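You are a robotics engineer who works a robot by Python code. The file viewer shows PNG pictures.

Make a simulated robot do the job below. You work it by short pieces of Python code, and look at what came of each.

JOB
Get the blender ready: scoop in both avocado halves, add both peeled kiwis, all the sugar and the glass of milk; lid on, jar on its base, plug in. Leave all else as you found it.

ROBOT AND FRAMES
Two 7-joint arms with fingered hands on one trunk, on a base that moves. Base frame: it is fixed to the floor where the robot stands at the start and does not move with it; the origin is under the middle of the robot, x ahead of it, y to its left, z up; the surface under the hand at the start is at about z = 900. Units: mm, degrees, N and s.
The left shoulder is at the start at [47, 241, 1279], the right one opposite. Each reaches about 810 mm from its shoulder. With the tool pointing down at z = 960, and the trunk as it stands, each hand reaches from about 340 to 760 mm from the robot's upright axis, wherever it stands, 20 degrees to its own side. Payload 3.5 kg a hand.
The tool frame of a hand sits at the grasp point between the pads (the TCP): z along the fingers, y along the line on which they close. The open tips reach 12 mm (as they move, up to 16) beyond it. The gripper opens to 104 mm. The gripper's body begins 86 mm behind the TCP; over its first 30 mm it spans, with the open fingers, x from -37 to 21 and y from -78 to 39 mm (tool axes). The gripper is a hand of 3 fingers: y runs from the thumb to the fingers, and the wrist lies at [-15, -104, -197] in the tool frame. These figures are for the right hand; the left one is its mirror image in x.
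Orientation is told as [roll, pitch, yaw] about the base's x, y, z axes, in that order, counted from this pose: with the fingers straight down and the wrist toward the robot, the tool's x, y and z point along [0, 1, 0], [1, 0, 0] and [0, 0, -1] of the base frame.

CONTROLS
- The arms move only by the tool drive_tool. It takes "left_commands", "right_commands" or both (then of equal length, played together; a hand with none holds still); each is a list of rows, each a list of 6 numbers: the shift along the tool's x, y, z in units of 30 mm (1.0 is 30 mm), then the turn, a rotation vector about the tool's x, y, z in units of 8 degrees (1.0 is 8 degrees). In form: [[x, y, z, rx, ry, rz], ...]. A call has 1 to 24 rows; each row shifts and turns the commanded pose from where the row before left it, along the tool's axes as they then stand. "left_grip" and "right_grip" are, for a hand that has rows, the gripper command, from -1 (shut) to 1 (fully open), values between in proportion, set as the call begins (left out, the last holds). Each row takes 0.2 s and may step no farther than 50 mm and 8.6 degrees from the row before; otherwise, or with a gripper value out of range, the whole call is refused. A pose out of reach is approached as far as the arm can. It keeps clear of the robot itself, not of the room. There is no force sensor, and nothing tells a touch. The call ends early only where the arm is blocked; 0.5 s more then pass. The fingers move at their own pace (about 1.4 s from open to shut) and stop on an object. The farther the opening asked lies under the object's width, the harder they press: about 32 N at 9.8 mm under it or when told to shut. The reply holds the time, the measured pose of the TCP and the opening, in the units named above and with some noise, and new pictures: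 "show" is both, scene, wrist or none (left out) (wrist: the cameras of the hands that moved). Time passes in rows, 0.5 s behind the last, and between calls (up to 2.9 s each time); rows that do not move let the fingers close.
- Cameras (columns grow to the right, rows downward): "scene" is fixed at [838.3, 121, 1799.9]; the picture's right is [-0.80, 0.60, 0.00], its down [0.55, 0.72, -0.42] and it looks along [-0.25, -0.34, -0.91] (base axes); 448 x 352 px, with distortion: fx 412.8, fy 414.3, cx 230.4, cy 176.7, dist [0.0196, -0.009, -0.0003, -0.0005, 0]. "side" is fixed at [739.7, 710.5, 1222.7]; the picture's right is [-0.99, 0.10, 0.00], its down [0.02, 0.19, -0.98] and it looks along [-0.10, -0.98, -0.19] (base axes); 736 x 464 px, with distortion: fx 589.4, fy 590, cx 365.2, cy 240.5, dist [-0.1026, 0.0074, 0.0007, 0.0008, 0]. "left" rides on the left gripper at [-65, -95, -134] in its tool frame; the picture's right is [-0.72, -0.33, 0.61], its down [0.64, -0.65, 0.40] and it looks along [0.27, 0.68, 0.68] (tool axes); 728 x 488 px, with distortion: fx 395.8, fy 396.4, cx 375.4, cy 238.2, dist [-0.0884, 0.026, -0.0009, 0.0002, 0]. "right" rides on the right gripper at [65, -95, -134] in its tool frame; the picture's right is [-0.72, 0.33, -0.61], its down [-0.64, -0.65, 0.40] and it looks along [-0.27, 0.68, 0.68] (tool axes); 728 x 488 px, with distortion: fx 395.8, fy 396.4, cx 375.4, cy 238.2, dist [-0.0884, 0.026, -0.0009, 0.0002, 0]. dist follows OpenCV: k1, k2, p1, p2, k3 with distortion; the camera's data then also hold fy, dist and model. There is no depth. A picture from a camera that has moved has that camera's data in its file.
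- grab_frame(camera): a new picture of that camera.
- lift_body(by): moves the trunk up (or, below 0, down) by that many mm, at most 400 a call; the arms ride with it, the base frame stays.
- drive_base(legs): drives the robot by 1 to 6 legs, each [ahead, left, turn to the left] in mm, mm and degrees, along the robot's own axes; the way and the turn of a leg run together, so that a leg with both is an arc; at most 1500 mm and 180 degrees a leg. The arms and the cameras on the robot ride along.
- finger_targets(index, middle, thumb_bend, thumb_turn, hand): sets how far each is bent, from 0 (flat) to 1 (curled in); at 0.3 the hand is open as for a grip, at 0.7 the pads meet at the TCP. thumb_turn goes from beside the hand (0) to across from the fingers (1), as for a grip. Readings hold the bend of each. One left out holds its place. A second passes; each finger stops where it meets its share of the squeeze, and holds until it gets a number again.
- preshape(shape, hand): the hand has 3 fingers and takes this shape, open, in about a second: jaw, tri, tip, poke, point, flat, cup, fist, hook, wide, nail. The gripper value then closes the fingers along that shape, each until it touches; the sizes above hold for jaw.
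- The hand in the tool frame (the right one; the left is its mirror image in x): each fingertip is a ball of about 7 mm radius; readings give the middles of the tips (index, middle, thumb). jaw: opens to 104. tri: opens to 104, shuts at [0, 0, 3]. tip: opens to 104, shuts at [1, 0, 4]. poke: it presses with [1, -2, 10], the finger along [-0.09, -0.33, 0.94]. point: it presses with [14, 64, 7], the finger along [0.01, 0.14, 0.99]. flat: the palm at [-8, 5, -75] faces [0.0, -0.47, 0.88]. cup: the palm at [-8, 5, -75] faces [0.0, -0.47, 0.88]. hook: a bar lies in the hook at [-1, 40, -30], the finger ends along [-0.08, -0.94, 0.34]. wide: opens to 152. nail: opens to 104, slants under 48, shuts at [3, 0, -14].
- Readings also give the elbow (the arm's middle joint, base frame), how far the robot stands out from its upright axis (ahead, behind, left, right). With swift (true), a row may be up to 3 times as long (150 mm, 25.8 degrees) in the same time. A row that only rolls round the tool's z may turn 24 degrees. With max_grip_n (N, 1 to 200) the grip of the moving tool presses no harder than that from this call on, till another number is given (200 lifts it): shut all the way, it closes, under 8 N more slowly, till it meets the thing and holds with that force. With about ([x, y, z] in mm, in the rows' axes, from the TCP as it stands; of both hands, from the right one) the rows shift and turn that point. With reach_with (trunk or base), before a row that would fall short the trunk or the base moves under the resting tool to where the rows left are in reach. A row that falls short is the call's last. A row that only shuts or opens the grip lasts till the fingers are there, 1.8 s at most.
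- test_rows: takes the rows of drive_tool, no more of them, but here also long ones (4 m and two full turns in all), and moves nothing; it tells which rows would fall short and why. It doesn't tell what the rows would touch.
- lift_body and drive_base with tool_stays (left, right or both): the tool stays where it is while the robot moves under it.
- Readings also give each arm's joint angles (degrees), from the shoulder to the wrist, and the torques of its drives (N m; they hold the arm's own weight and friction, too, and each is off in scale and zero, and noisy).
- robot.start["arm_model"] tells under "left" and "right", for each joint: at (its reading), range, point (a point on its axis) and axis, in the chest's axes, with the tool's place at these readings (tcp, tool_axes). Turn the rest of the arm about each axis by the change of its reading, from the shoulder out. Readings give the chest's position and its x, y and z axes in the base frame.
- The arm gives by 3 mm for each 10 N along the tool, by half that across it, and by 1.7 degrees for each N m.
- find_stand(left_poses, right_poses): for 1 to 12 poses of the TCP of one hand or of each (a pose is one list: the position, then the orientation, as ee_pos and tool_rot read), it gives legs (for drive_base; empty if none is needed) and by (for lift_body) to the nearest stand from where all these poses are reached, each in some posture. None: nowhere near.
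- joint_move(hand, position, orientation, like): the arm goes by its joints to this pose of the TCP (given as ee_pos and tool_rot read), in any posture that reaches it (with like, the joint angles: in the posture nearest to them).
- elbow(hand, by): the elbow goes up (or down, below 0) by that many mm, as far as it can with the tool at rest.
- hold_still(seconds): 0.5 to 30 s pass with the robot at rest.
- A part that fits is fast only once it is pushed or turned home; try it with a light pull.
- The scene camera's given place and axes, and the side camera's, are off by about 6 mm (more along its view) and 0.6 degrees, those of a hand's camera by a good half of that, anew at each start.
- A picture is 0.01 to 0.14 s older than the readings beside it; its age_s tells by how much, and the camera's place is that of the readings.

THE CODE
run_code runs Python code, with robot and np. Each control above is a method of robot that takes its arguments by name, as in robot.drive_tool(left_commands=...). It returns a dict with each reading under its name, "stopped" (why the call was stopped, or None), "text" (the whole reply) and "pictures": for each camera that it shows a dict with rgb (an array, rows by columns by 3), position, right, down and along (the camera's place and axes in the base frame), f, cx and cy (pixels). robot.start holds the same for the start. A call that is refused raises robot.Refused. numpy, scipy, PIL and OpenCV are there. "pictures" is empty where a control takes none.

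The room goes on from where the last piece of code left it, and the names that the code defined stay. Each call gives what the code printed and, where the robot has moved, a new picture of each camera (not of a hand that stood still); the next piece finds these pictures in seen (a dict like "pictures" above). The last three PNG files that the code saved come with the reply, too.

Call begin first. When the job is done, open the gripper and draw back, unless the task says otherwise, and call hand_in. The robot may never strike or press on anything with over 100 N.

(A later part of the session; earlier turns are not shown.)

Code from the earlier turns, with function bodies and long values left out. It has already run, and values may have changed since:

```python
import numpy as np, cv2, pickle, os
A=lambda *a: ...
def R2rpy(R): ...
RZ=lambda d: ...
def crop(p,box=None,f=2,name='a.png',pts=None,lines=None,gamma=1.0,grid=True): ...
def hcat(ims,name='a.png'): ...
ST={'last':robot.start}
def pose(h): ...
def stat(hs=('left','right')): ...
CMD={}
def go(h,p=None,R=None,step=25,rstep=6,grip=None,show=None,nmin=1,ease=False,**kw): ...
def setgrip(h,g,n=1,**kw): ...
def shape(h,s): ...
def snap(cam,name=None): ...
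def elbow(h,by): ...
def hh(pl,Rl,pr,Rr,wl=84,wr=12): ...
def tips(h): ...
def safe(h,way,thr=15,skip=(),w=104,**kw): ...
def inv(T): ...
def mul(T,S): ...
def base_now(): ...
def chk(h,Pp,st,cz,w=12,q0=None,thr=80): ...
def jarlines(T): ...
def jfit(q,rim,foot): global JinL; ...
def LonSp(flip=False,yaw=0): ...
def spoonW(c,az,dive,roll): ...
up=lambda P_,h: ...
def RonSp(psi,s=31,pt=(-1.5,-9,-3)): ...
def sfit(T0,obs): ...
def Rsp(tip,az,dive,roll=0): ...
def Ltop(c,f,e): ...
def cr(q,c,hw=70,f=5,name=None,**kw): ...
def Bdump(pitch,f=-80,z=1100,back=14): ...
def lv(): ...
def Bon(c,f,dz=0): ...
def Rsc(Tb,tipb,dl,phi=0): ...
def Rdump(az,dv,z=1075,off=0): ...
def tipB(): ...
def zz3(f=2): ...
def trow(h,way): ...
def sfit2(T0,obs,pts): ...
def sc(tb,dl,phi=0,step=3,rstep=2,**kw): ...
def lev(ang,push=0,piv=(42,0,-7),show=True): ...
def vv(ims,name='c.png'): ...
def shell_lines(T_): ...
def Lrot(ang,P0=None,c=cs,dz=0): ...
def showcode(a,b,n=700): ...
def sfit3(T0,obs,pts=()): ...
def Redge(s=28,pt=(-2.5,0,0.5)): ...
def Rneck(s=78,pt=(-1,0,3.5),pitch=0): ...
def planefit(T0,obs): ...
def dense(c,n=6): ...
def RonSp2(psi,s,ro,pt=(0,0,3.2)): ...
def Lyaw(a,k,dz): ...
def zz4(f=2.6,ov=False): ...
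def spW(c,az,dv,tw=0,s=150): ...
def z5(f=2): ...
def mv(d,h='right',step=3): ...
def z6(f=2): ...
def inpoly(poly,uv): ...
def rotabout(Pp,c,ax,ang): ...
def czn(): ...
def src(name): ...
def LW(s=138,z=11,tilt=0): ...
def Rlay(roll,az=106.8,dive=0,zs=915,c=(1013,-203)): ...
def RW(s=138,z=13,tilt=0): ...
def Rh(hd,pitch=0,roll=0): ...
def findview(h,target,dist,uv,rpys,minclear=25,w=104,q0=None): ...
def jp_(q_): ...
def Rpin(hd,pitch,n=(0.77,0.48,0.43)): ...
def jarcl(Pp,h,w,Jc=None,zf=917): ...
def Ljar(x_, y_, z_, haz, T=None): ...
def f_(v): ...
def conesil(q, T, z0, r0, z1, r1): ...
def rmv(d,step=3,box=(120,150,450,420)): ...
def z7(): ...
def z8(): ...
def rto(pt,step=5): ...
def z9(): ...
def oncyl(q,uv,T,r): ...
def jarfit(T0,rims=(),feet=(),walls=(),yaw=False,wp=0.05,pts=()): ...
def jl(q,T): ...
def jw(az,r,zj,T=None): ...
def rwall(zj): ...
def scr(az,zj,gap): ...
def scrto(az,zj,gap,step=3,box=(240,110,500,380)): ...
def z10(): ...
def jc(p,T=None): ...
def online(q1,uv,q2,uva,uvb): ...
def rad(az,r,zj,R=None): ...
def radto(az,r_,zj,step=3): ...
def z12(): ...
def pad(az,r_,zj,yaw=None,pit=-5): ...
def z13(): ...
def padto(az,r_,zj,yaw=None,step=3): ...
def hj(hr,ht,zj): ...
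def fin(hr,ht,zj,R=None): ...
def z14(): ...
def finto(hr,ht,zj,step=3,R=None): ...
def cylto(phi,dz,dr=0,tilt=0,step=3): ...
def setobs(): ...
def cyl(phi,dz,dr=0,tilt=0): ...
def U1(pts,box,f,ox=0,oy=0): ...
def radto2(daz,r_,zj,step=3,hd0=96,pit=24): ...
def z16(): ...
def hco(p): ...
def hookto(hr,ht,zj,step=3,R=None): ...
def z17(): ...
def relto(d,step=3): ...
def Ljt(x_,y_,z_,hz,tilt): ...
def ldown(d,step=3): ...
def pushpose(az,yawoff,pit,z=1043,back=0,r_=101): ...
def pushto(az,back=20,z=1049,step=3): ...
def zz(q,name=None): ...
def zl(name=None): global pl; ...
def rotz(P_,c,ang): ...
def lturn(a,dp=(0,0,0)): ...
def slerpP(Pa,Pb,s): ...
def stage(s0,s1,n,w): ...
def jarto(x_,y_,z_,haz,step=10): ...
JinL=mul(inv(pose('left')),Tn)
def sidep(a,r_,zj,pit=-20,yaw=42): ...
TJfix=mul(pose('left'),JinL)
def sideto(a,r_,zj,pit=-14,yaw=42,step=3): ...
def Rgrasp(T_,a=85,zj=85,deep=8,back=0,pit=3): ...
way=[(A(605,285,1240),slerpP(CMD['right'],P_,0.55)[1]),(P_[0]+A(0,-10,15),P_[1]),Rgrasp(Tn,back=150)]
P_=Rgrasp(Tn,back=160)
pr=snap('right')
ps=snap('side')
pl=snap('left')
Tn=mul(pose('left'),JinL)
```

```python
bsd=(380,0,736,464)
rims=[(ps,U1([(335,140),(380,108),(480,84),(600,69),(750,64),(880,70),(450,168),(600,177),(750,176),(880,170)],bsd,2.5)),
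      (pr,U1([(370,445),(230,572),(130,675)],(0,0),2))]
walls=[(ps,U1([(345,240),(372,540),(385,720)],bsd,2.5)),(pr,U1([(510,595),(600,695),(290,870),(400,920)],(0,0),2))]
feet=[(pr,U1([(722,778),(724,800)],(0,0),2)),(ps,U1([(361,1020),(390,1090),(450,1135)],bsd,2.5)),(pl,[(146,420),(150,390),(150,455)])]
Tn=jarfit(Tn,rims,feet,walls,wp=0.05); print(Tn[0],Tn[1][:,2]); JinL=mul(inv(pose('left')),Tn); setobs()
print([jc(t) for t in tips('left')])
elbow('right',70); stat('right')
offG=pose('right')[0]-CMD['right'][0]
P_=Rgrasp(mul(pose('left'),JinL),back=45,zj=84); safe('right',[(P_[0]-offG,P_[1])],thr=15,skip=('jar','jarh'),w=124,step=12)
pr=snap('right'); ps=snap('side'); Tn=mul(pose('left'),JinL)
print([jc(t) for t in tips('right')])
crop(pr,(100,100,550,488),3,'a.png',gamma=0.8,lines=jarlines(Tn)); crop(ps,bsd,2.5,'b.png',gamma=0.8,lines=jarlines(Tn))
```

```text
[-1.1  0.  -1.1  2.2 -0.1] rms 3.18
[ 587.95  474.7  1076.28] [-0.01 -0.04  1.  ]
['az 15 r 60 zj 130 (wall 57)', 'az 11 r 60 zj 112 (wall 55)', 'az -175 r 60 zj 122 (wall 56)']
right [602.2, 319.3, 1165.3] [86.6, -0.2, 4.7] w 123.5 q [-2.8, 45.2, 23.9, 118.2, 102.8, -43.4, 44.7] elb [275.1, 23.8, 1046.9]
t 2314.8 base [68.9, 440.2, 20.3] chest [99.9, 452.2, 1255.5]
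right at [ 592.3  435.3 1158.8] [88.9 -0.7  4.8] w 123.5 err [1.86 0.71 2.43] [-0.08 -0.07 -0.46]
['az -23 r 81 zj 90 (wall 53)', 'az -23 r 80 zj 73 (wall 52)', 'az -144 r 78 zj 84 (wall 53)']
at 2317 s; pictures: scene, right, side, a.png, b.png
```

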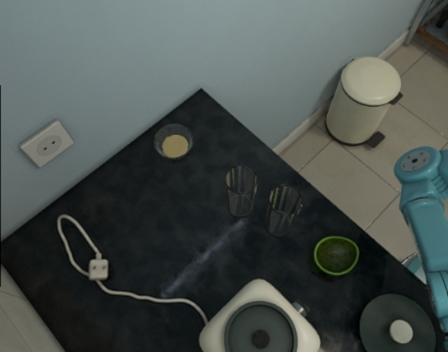

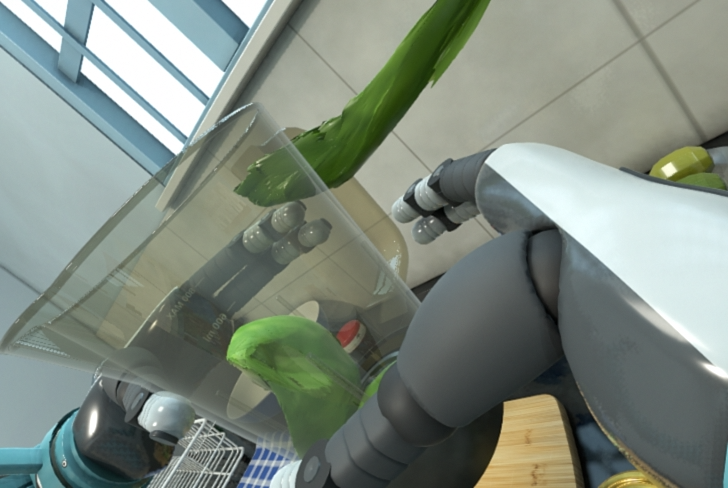

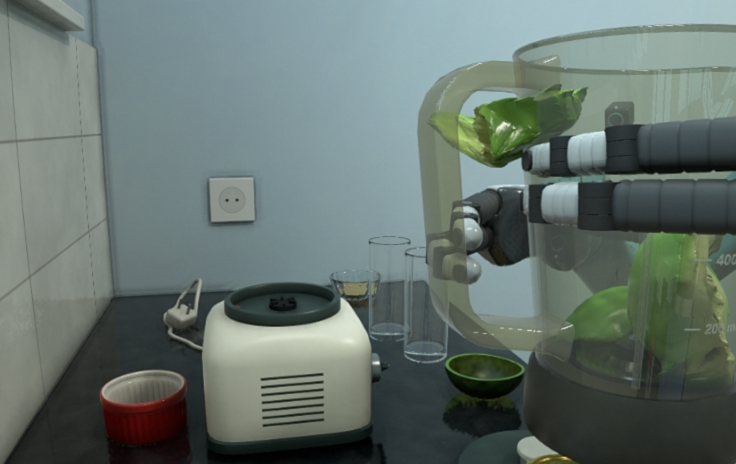

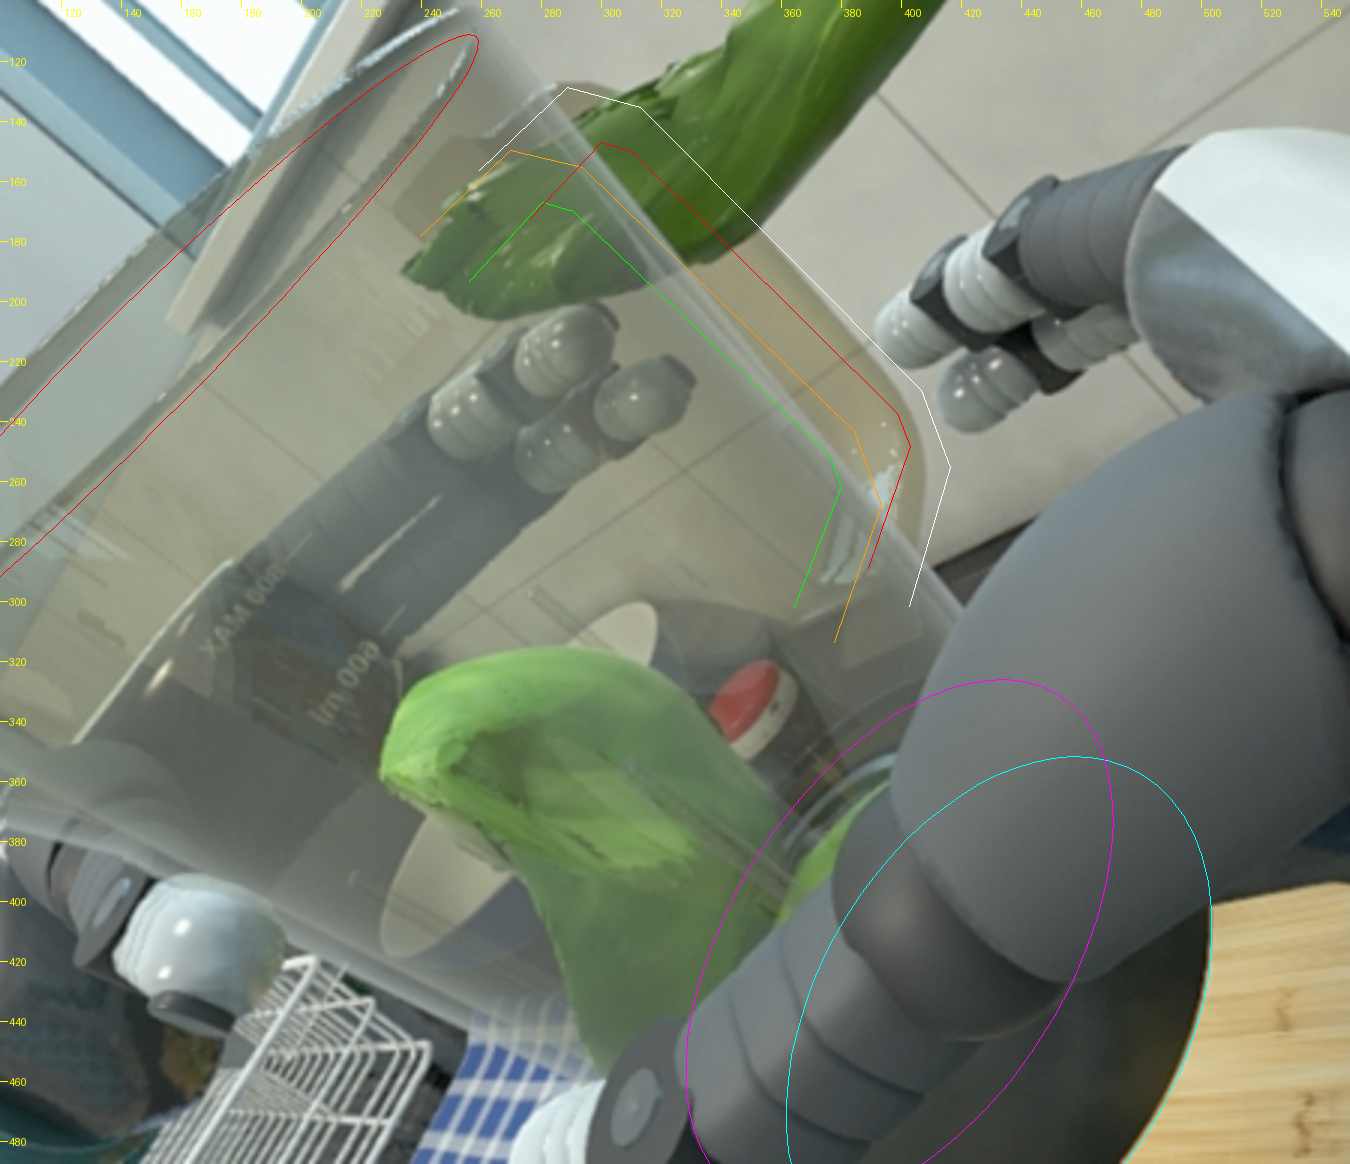

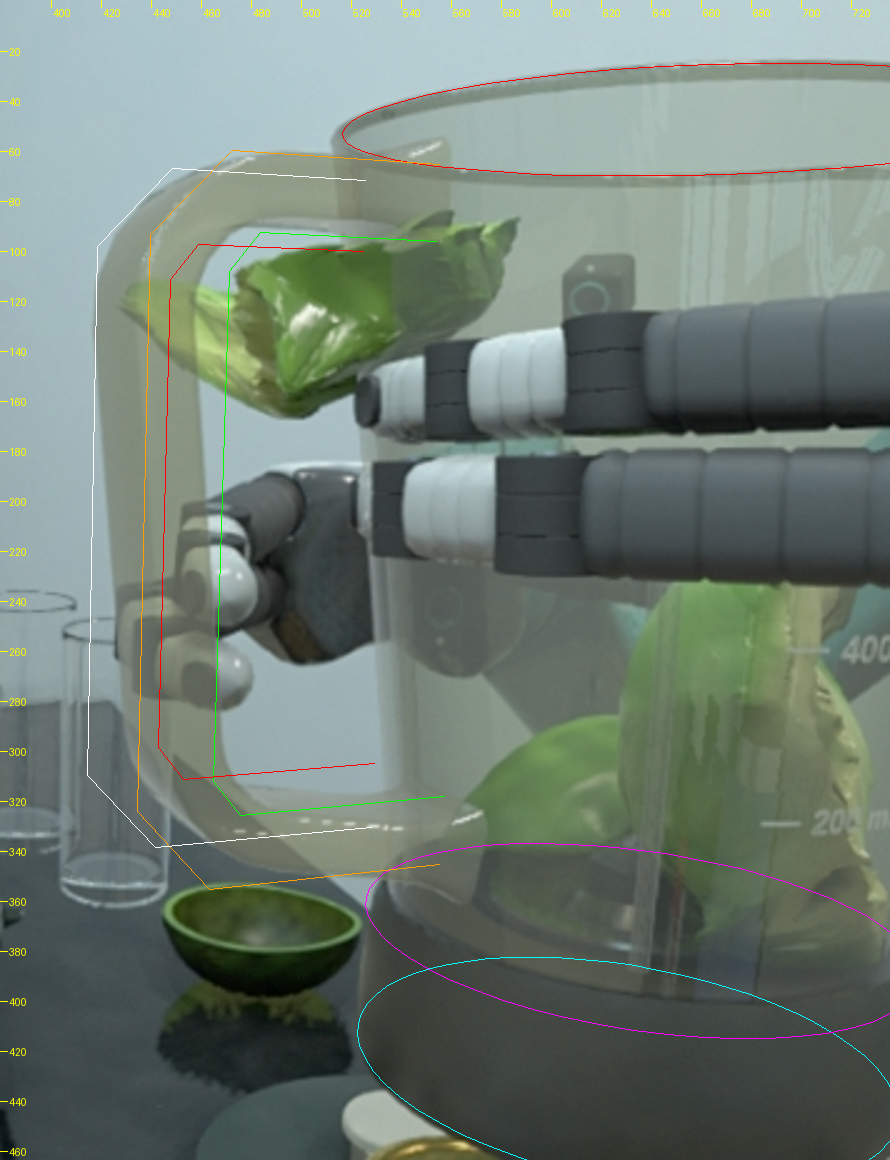

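```python
P_=Rgrasp(mul(pose('left'),JinL),back=0,zj=87); go('right',P_[0]-offG,P_[1],step=5)
r=ST['last']; print(r['right_joint torques'],r['left_joint torques'],r['left_ee_pos'])
pr=snap('right'); ps=snap('side'); Tn=mul(pose('left'),JinL)
print([jc(t) for t in tips('right')])
crop(pr,(100,0,550,488),2.5,'a.png',gamma=0.8,lines=jarlines(Tn)); crop(ps,bsd,2.5,'b.png',gamma=0.8,lines=jarlines(Tn))
```

```text
right at [ 588.5  478.  1163.8] [88.9 -0.7  4.9] w 123.5 err [ 2.32 -0.97  2.67] [-0.08 -0.07 -0.36]
[7.1, 3.81, 2.24, 4.36, 0.01, 0.84, 0.03] [17.22, -1.19, 9.81, 2.45, -0.25, 1.45, 0.07] [579.3, 474.5, 1198.7]
['az 9 r 72 zj 96 (wall 54)', 'az 9 r 72 zj 78 (wall 52)', 'az -177 r 66 zj 89 (wall 53)']
at 2319 s; pictures: scene, right, side, a.png, b.png
```

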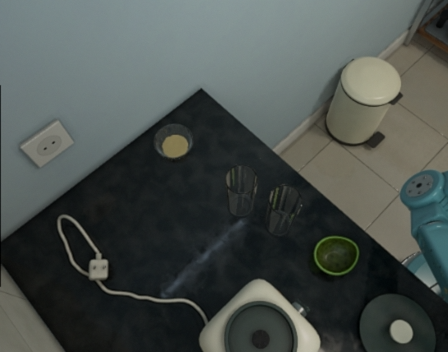

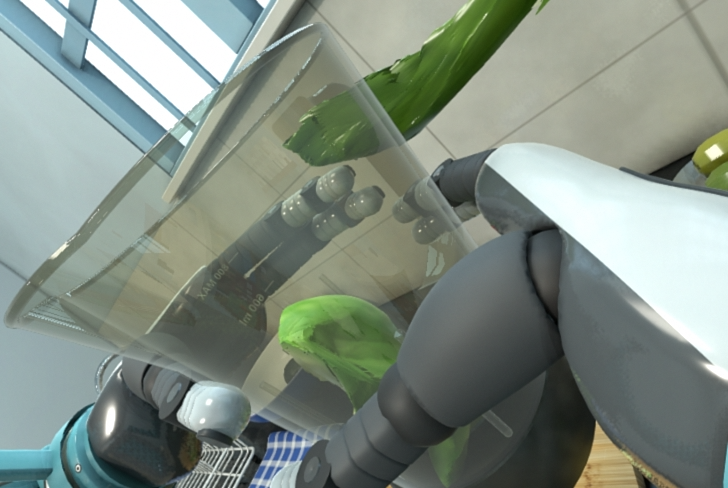

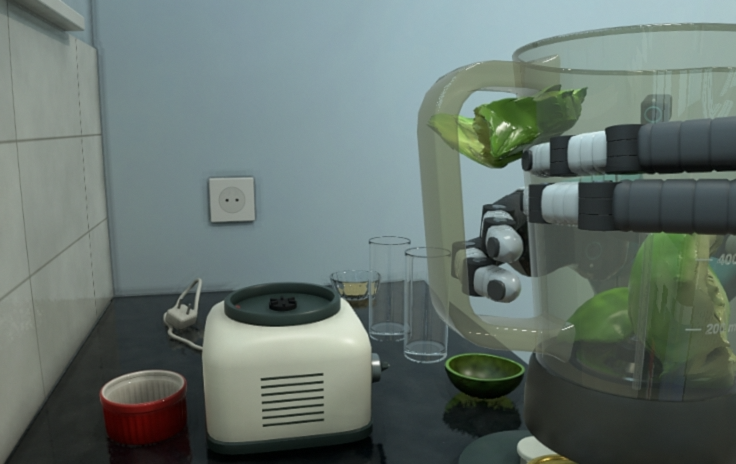

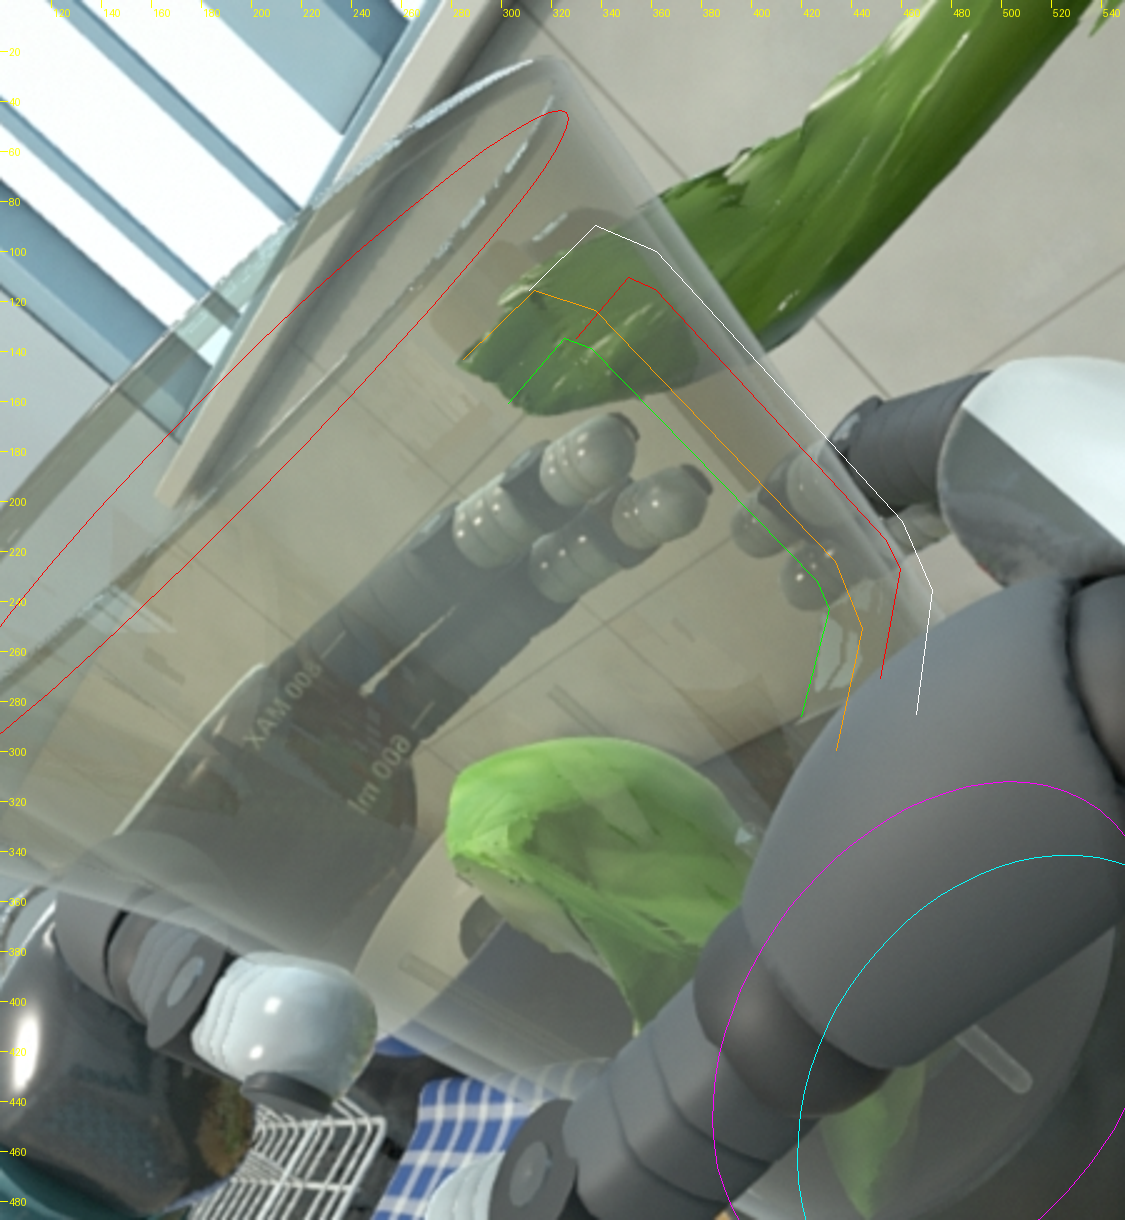

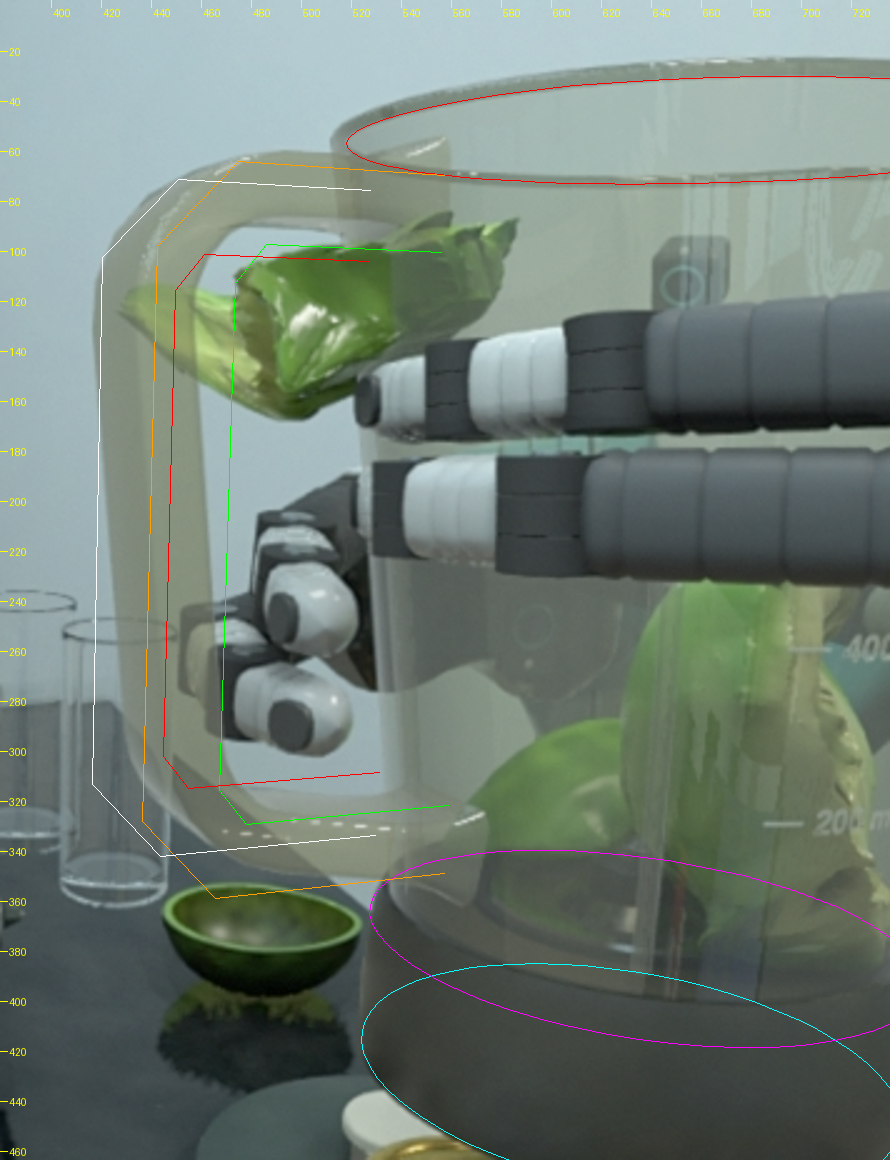

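```python
p,R=CMD['right']; go('right',p+A(-1.5,3,6),R,step=3)
setgrip('right',-1,8,max_grip_n=200); setgrip('right',-1,3)
r=ST['last']; print(r['right_gripper_width'],r['right_fingertips'],r['right_joint torques'],r['left_joint torques'],r['left_ee_pos'])
pr=snap('right'); ps=snap('side'); Tn=mul(pose('left'),JinL)
print([jc(t) for t in tips('right')])
crop(pr,(100,0,550,488),2,'a.png',gamma=0.8,lines=jarlines(Tn)); crop(ps,bsd,2,'b.png',gamma=0.8,lines=jarlines(Tn))
```

```text
right at [ 586.5  481.2 1170. ] [88.9 -0.7  4.9] w 123.5 err [ 1.82 -0.77  2.87] [-0.08 -0.07 -0.36]
right at [ 586.8  481.3 1169.9] [89.  -0.8  4.7] w 114.8 err [ 2.12 -0.67  2.77] [ 0.02 -0.17 -0.56]
right at [ 586.7  481.3 1169.9] [89.  -0.8  4.7] w 113.1 err [ 2.02 -0.67  2.77] [ 0.02 -0.17 -0.56]
113.1 [[6.2, 63.1, -0.6], [-10.6, 54.0, 4.7], [-1.4, -65.6, -1.9]] [8.26, 3.78, 1.86, 4.64, 0.39, 1.2, 0.01] [16.1, -2.18, 8.49, 2.83, -0.28, 1.46, -0.12] [580.2, 476.3, 1200.3]
['az 12 r 64 zj 100 (wall 54)', 'az 18 r 56 zj 83 (wall 52)', 'az 179 r 66 zj 92 (wall 53)']
at 2323 s; pictures: scene, right, side, a.png, b.png
```

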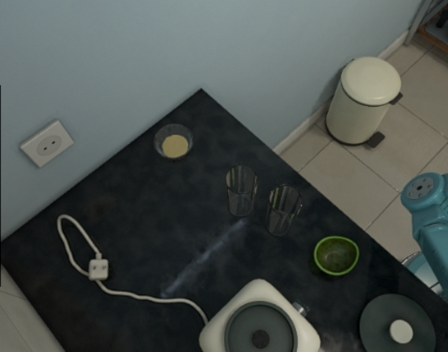

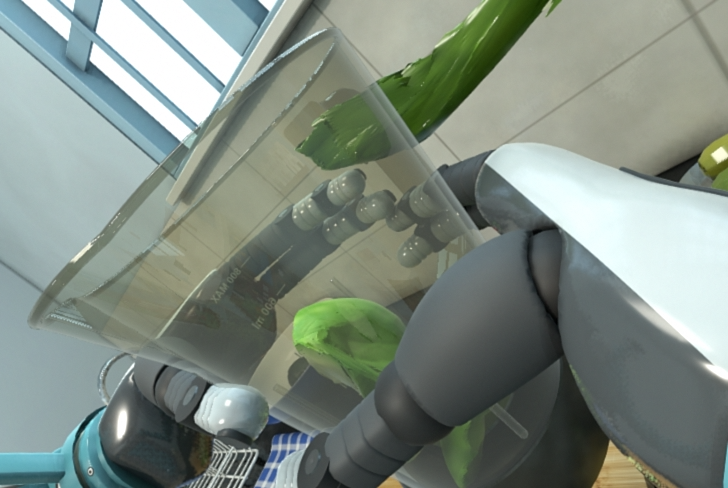

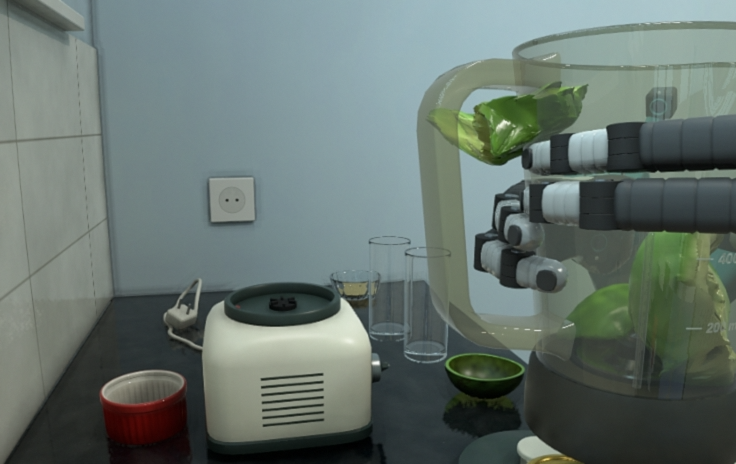

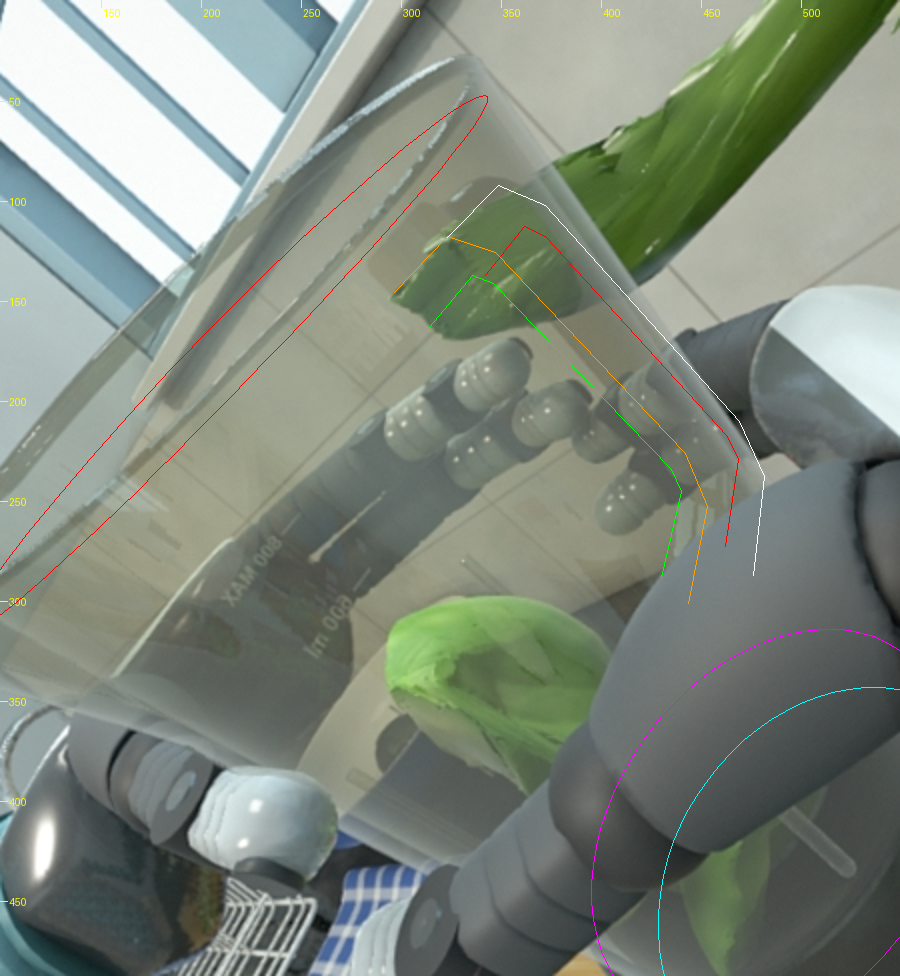

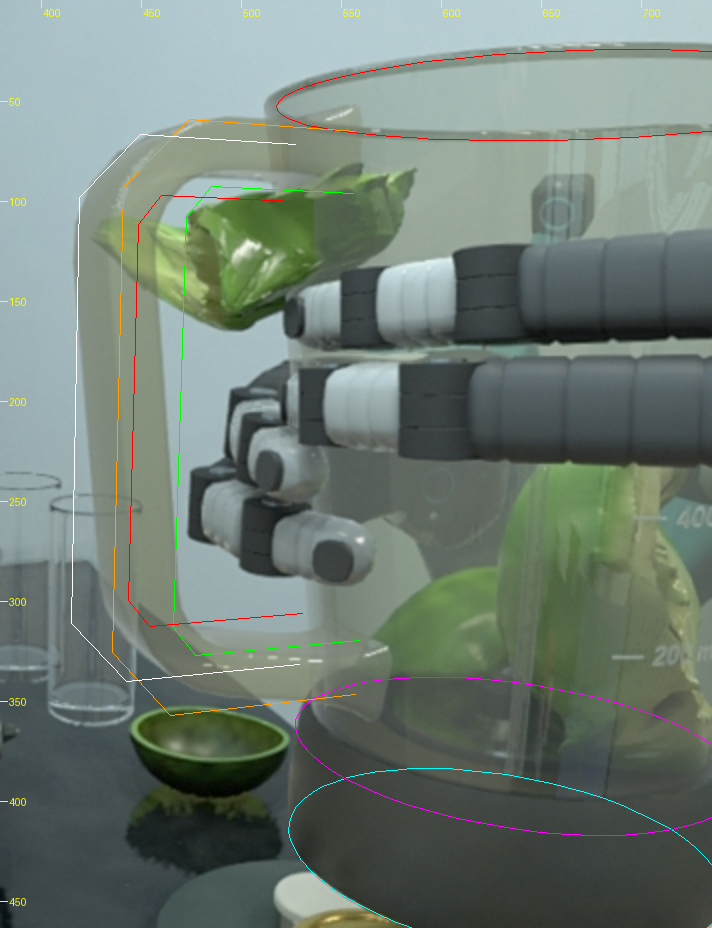

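```python
def rep():
    r=ST['last']; print('R',r['right_gripper_width'],r['right_fingertips'],r['right_joint torques'],'| L',r['left_gripper_width'],r['left_fingertips'],r['left_joint torques'][:4])
setgrip('left',-1,4,max_grip_n=10,quiet=True); rep()
setgrip('right',-1,4,max_grip_n=200,quiet=True); rep()
pr=snap('right'); ps=snap('side')
hcat([crop(pr,(100,0,550,488),1.9,None,gamma=0.8),crop(ps,bsd,2,None,gamma=0.8)],'a.png')
```

```text
R 113.0 [[6.2, 63.1, -0.6], [-10.6, 54.0, 4.7], [-1.4, -65.6, -1.9]] [8.26, 3.34, 2.71, 4.24, 0.23, 1.22, 0.09] | L 114.2 [[-4.3, 67.1, -2.7], [12.1, 64.9, 1.1], [0.5, -54.3, 2.9]] [15.24, -2.75, 8.42, 3.2]
R 113.0 [[6.2, 63.1, -0.6], [-10.6, 54.0, 4.7], [-1.4, -65.6, -1.9]] [8.96, 3.69, 2.55, 4.28, 0.17, 1.2, 0.08] | L 114.1 [[-4.3, 67.1, -2.7], [12.1, 64.9, 1.1], [0.5, -54.3, 2.9]] [15.24, -2.43, 8.56, 3.17]
at 2325 s; pictures: scene, side, a.png
```

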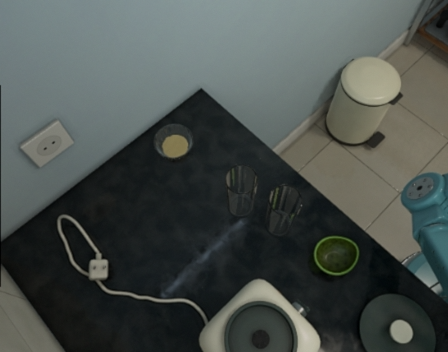

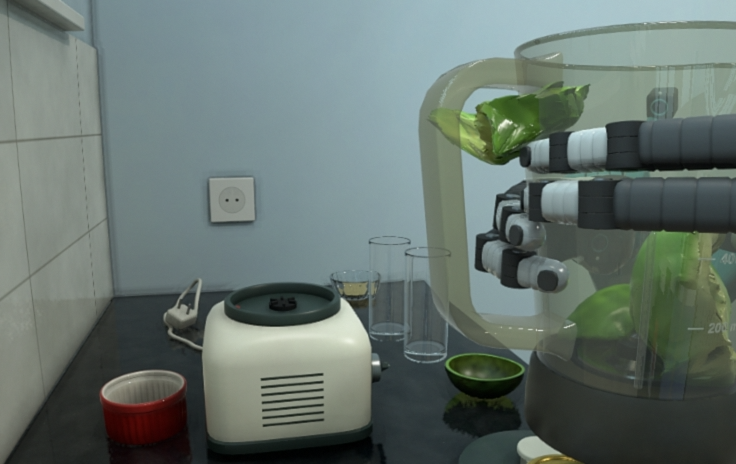

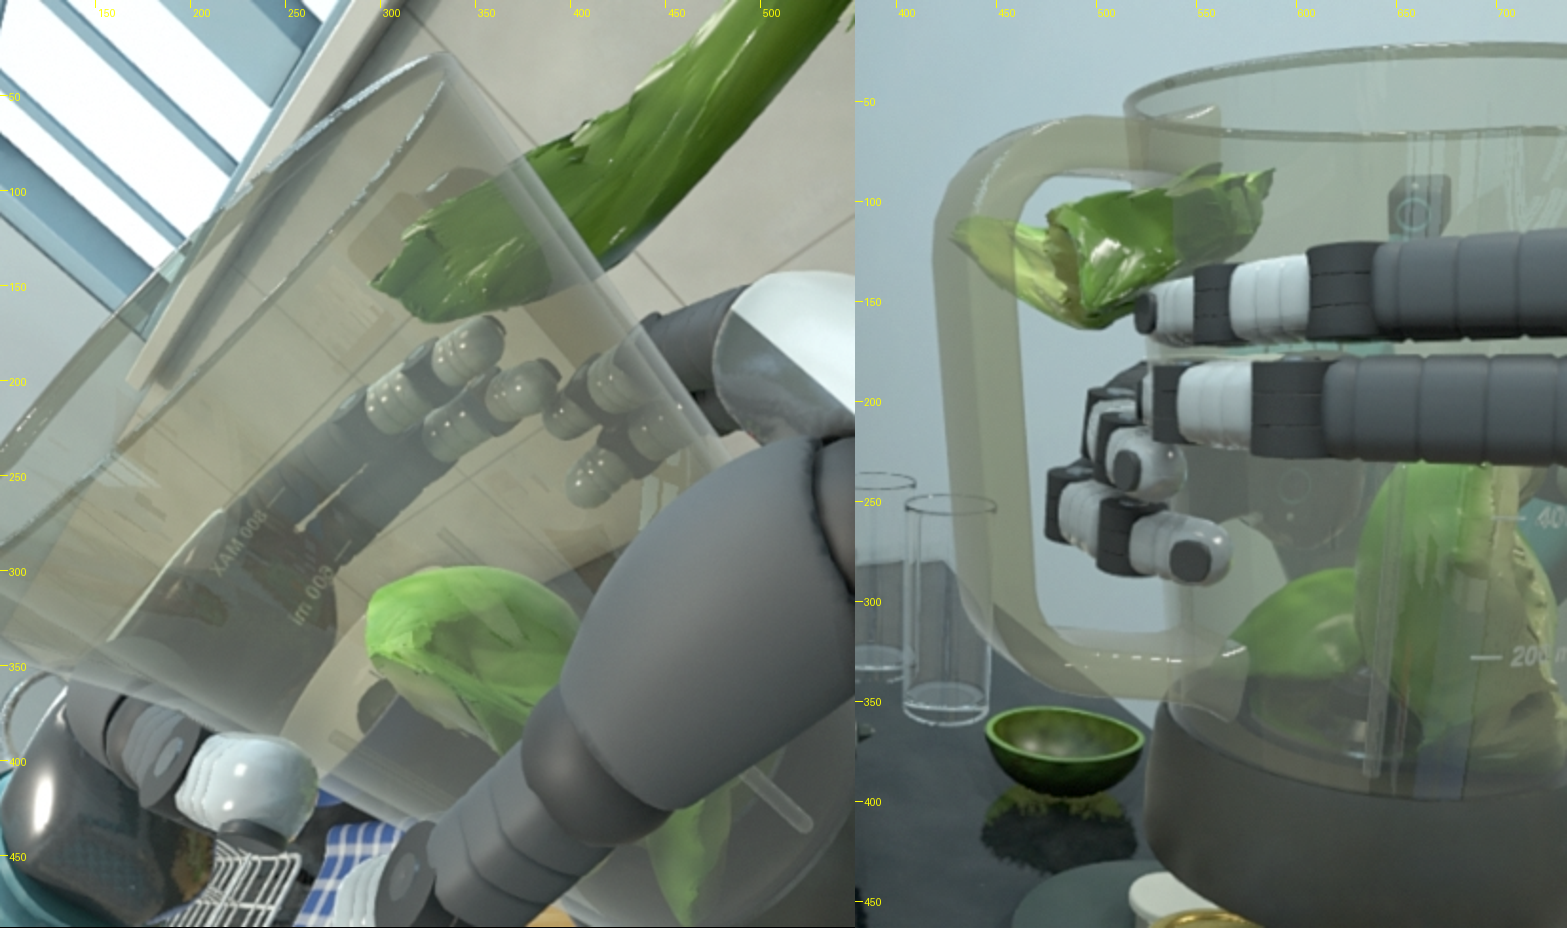

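```python
p,R=CMD['left']; go('left',p+A(0,0,-5),R,step=1.5,max_grip_n=10); rep()
setgrip('right',-1,3,max_grip_n=200,quiet=True); rep(); print(pose('right')[0])
```

```text
left at [ 580.7  476.2 1196.9] [-85.5  -2.    7.2] w 114.2 err [-1.44  2.22  3.69] [-0.28 -0.36 -0.62]
R 113.0 [[6.2, 63.1, -0.6], [-10.6, 54.0, 4.7], [-1.4, -65.6, -1.9]] [9.84, 3.75, 3.29, 5.18, 0.3, 1.88, 0.15] | L 114.2 [[-4.3, 67.1, -2.7], [12.1, 64.9, 1.1], [-0.6, -54.6, 3.8]] [13.51, -2.44, 6.85, 3.39]
R 113.0 [[6.2, 63.1, -0.6], [-10.6, 54.0, 4.7], [-1.4, -65.6, -1.9]] [10.4, 3.43, 3.23, 5.03, 0.32, 1.79, 0.18] | L 114.2 [[-4.3, 67.1, -2.7], [12.1, 64.9, 1.1], [-0.6, -54.6, 3.8]] [13.93, -2.88, 6.64, 3.47]
[ 586.2  482.  1168.4]
at 2327 s; pictures: scene, left, side
```

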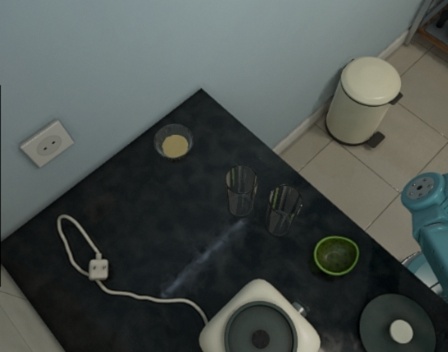

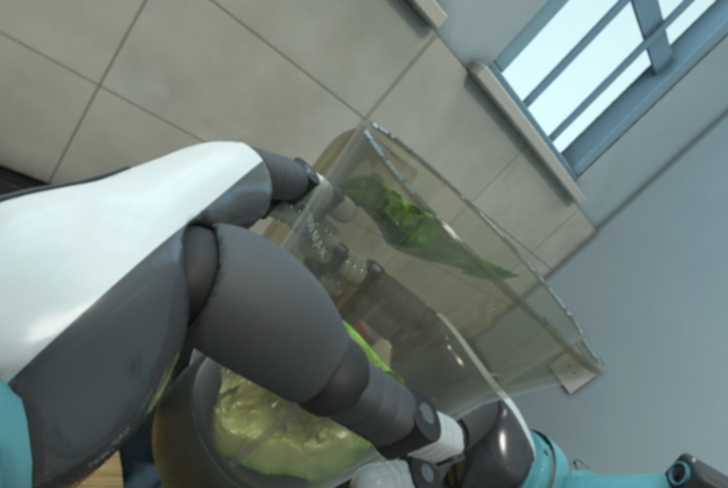

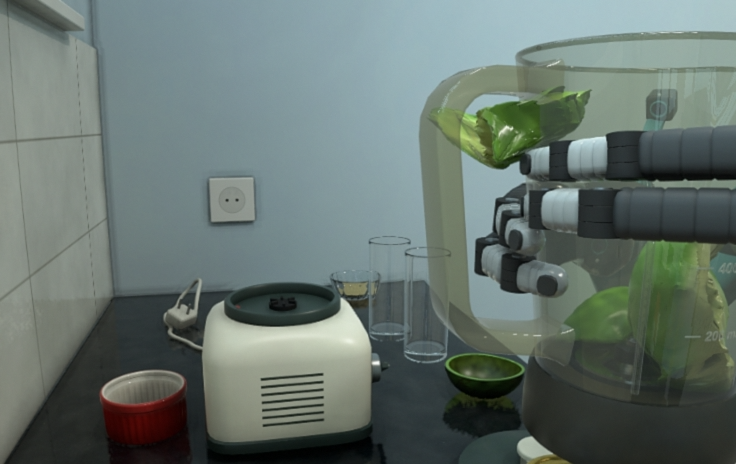

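```python
setgrip('left',119/76-1,4,max_grip_n=200,quiet=True); rep()
setgrip('right',-1,3,max_grip_n=200,quiet=True); rep()
pr=snap('right'); ps=snap('side')
hcat([crop(pr,(100,0,550,488),1.9,None,gamma=0.8),crop(ps,bsd,2,None,gamma=0.8)],'a.png')
```

```text
R 112.4 [[4.8, 61.1, -0.3], [-12.0, 53.9, 4.0], [-2.1, -59.4, -1.3]] [10.81, 3.28, 4.02, 6.13, 0.39, 2.09, 0.13] | L 120.8 [[-5.4, 70.4, -5.1], [12.2, 68.2, -1.2], [-1.7, -57.5, 2.5]] [14.04, -1.68, 6.56, 2.14]
R 113.4 [[5.2, 58.8, 0.0], [-12.1, 53.3, 4.9], [-2.0, -57.2, 0.7]] [9.93, 4.02, 4.17, 6.19, 0.37, 2.26, 0.07] | L 118.6 [[-4.9, 71.1, -4.9], [11.7, 68.2, -0.9], [-1.7, -57.5, 2.5]] [13.34, -1.74, 6.14, 2.42]
at 2330 s; pictures: scene, left, side, a.png
```

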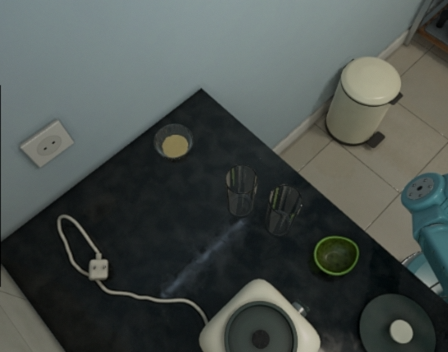

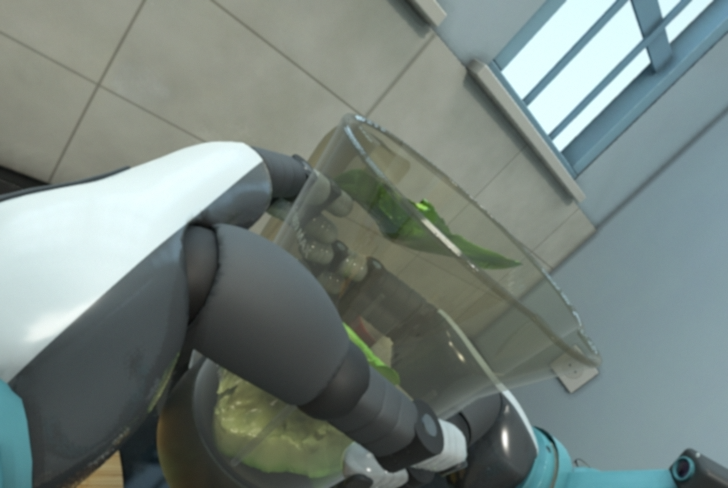

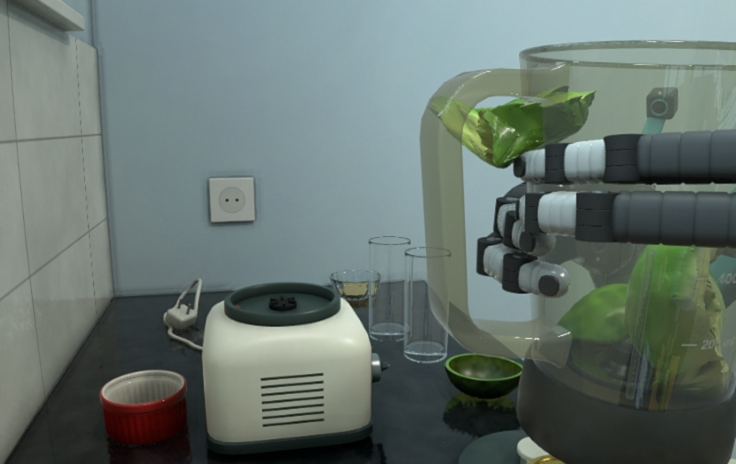

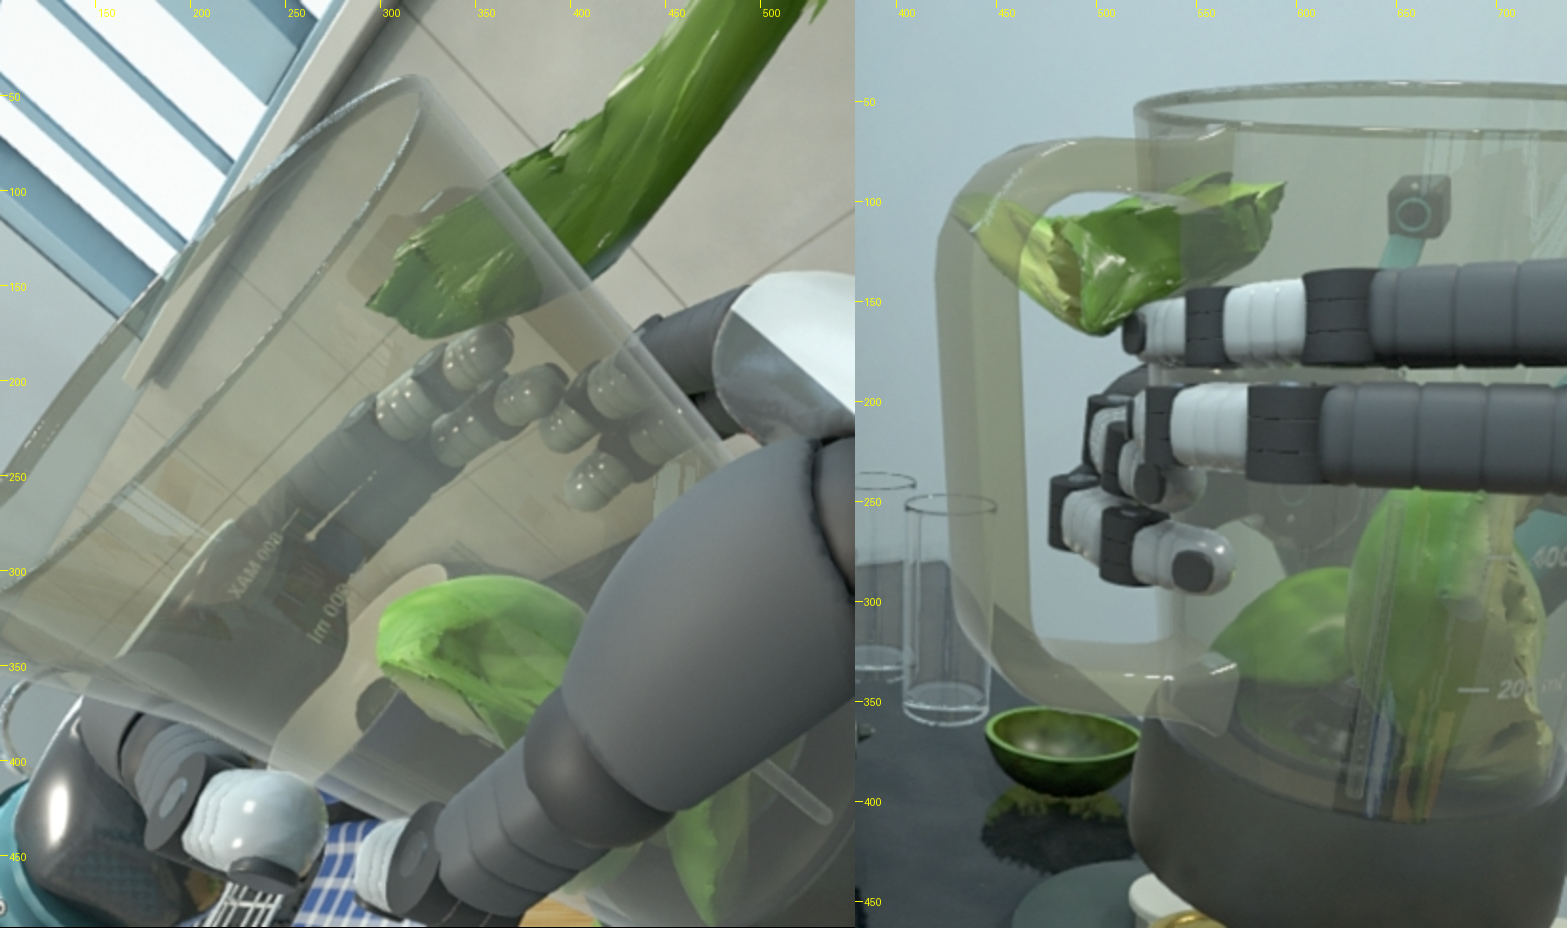

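```python
setgrip('left',130/76-1,3,max_grip_n=200,quiet=True); rep()
p,R=CMD['left']; go('left',p-R[:,2]*25+A(0,0,2),R,step=3); rep()
setgrip('right',-1,3,max_grip_n=200,quiet=True); rep()
pr=snap('right'); ps=snap('side')
hcat([crop(pr,(100,0,550,488),1.9,None,gamma=0.8),crop(ps,bsd,2,None,gamma=0.8)],'a.png')
```

```text
R 101.2 [[5.1, 63.1, -0.8], [-12.6, 56.5, 5.3], [-2.1, -55.3, 1.8]] [10.33, 3.85, 4.37, 5.87, 0.21, 2.34, 0.09] | L 132.2 [[-6.3, 73.9, -6.5], [10.7, 71.9, -3.4], [0.9, -72.8, -5.7]] [13.42, -1.0, 6.31, 2.4]
left at [ 576.5  499.  1199.5] [-85.4  -2.2   7.1] w 129.8 err [-2.19  0.34  2.19] [-0.16 -0.54 -0.72]
R 101.3 [[6.2, 62.8, -1.0], [-11.3, 55.9, 4.8], [-2.1, -55.3, 1.8]] [10.43, 3.21, 4.08, 5.72, 0.3, 2.16, 0.09] | L 129.8 [[-6.2, 71.7, -4.9], [10.7, 71.9, -3.4], [0.3, -72.3, -6.3]] [14.33, -0.04, 6.72, 0.88]
R 101.3 [[5.2, 62.9, -0.8], [-11.9, 55.5, 5.5], [0.5, -55.7, 2.0]] [10.65, 3.67, 4.34, 5.68, 0.32, 2.16, 0.09] | L 129.8 [[-6.2, 71.7, -4.9], [10.7, 71.9, -3.4], [0.3, -72.3, -6.3]] [13.75, -0.71, 7.06, 1.48]
at 2334 s; pictures: scene, right, left, side, a.png
```

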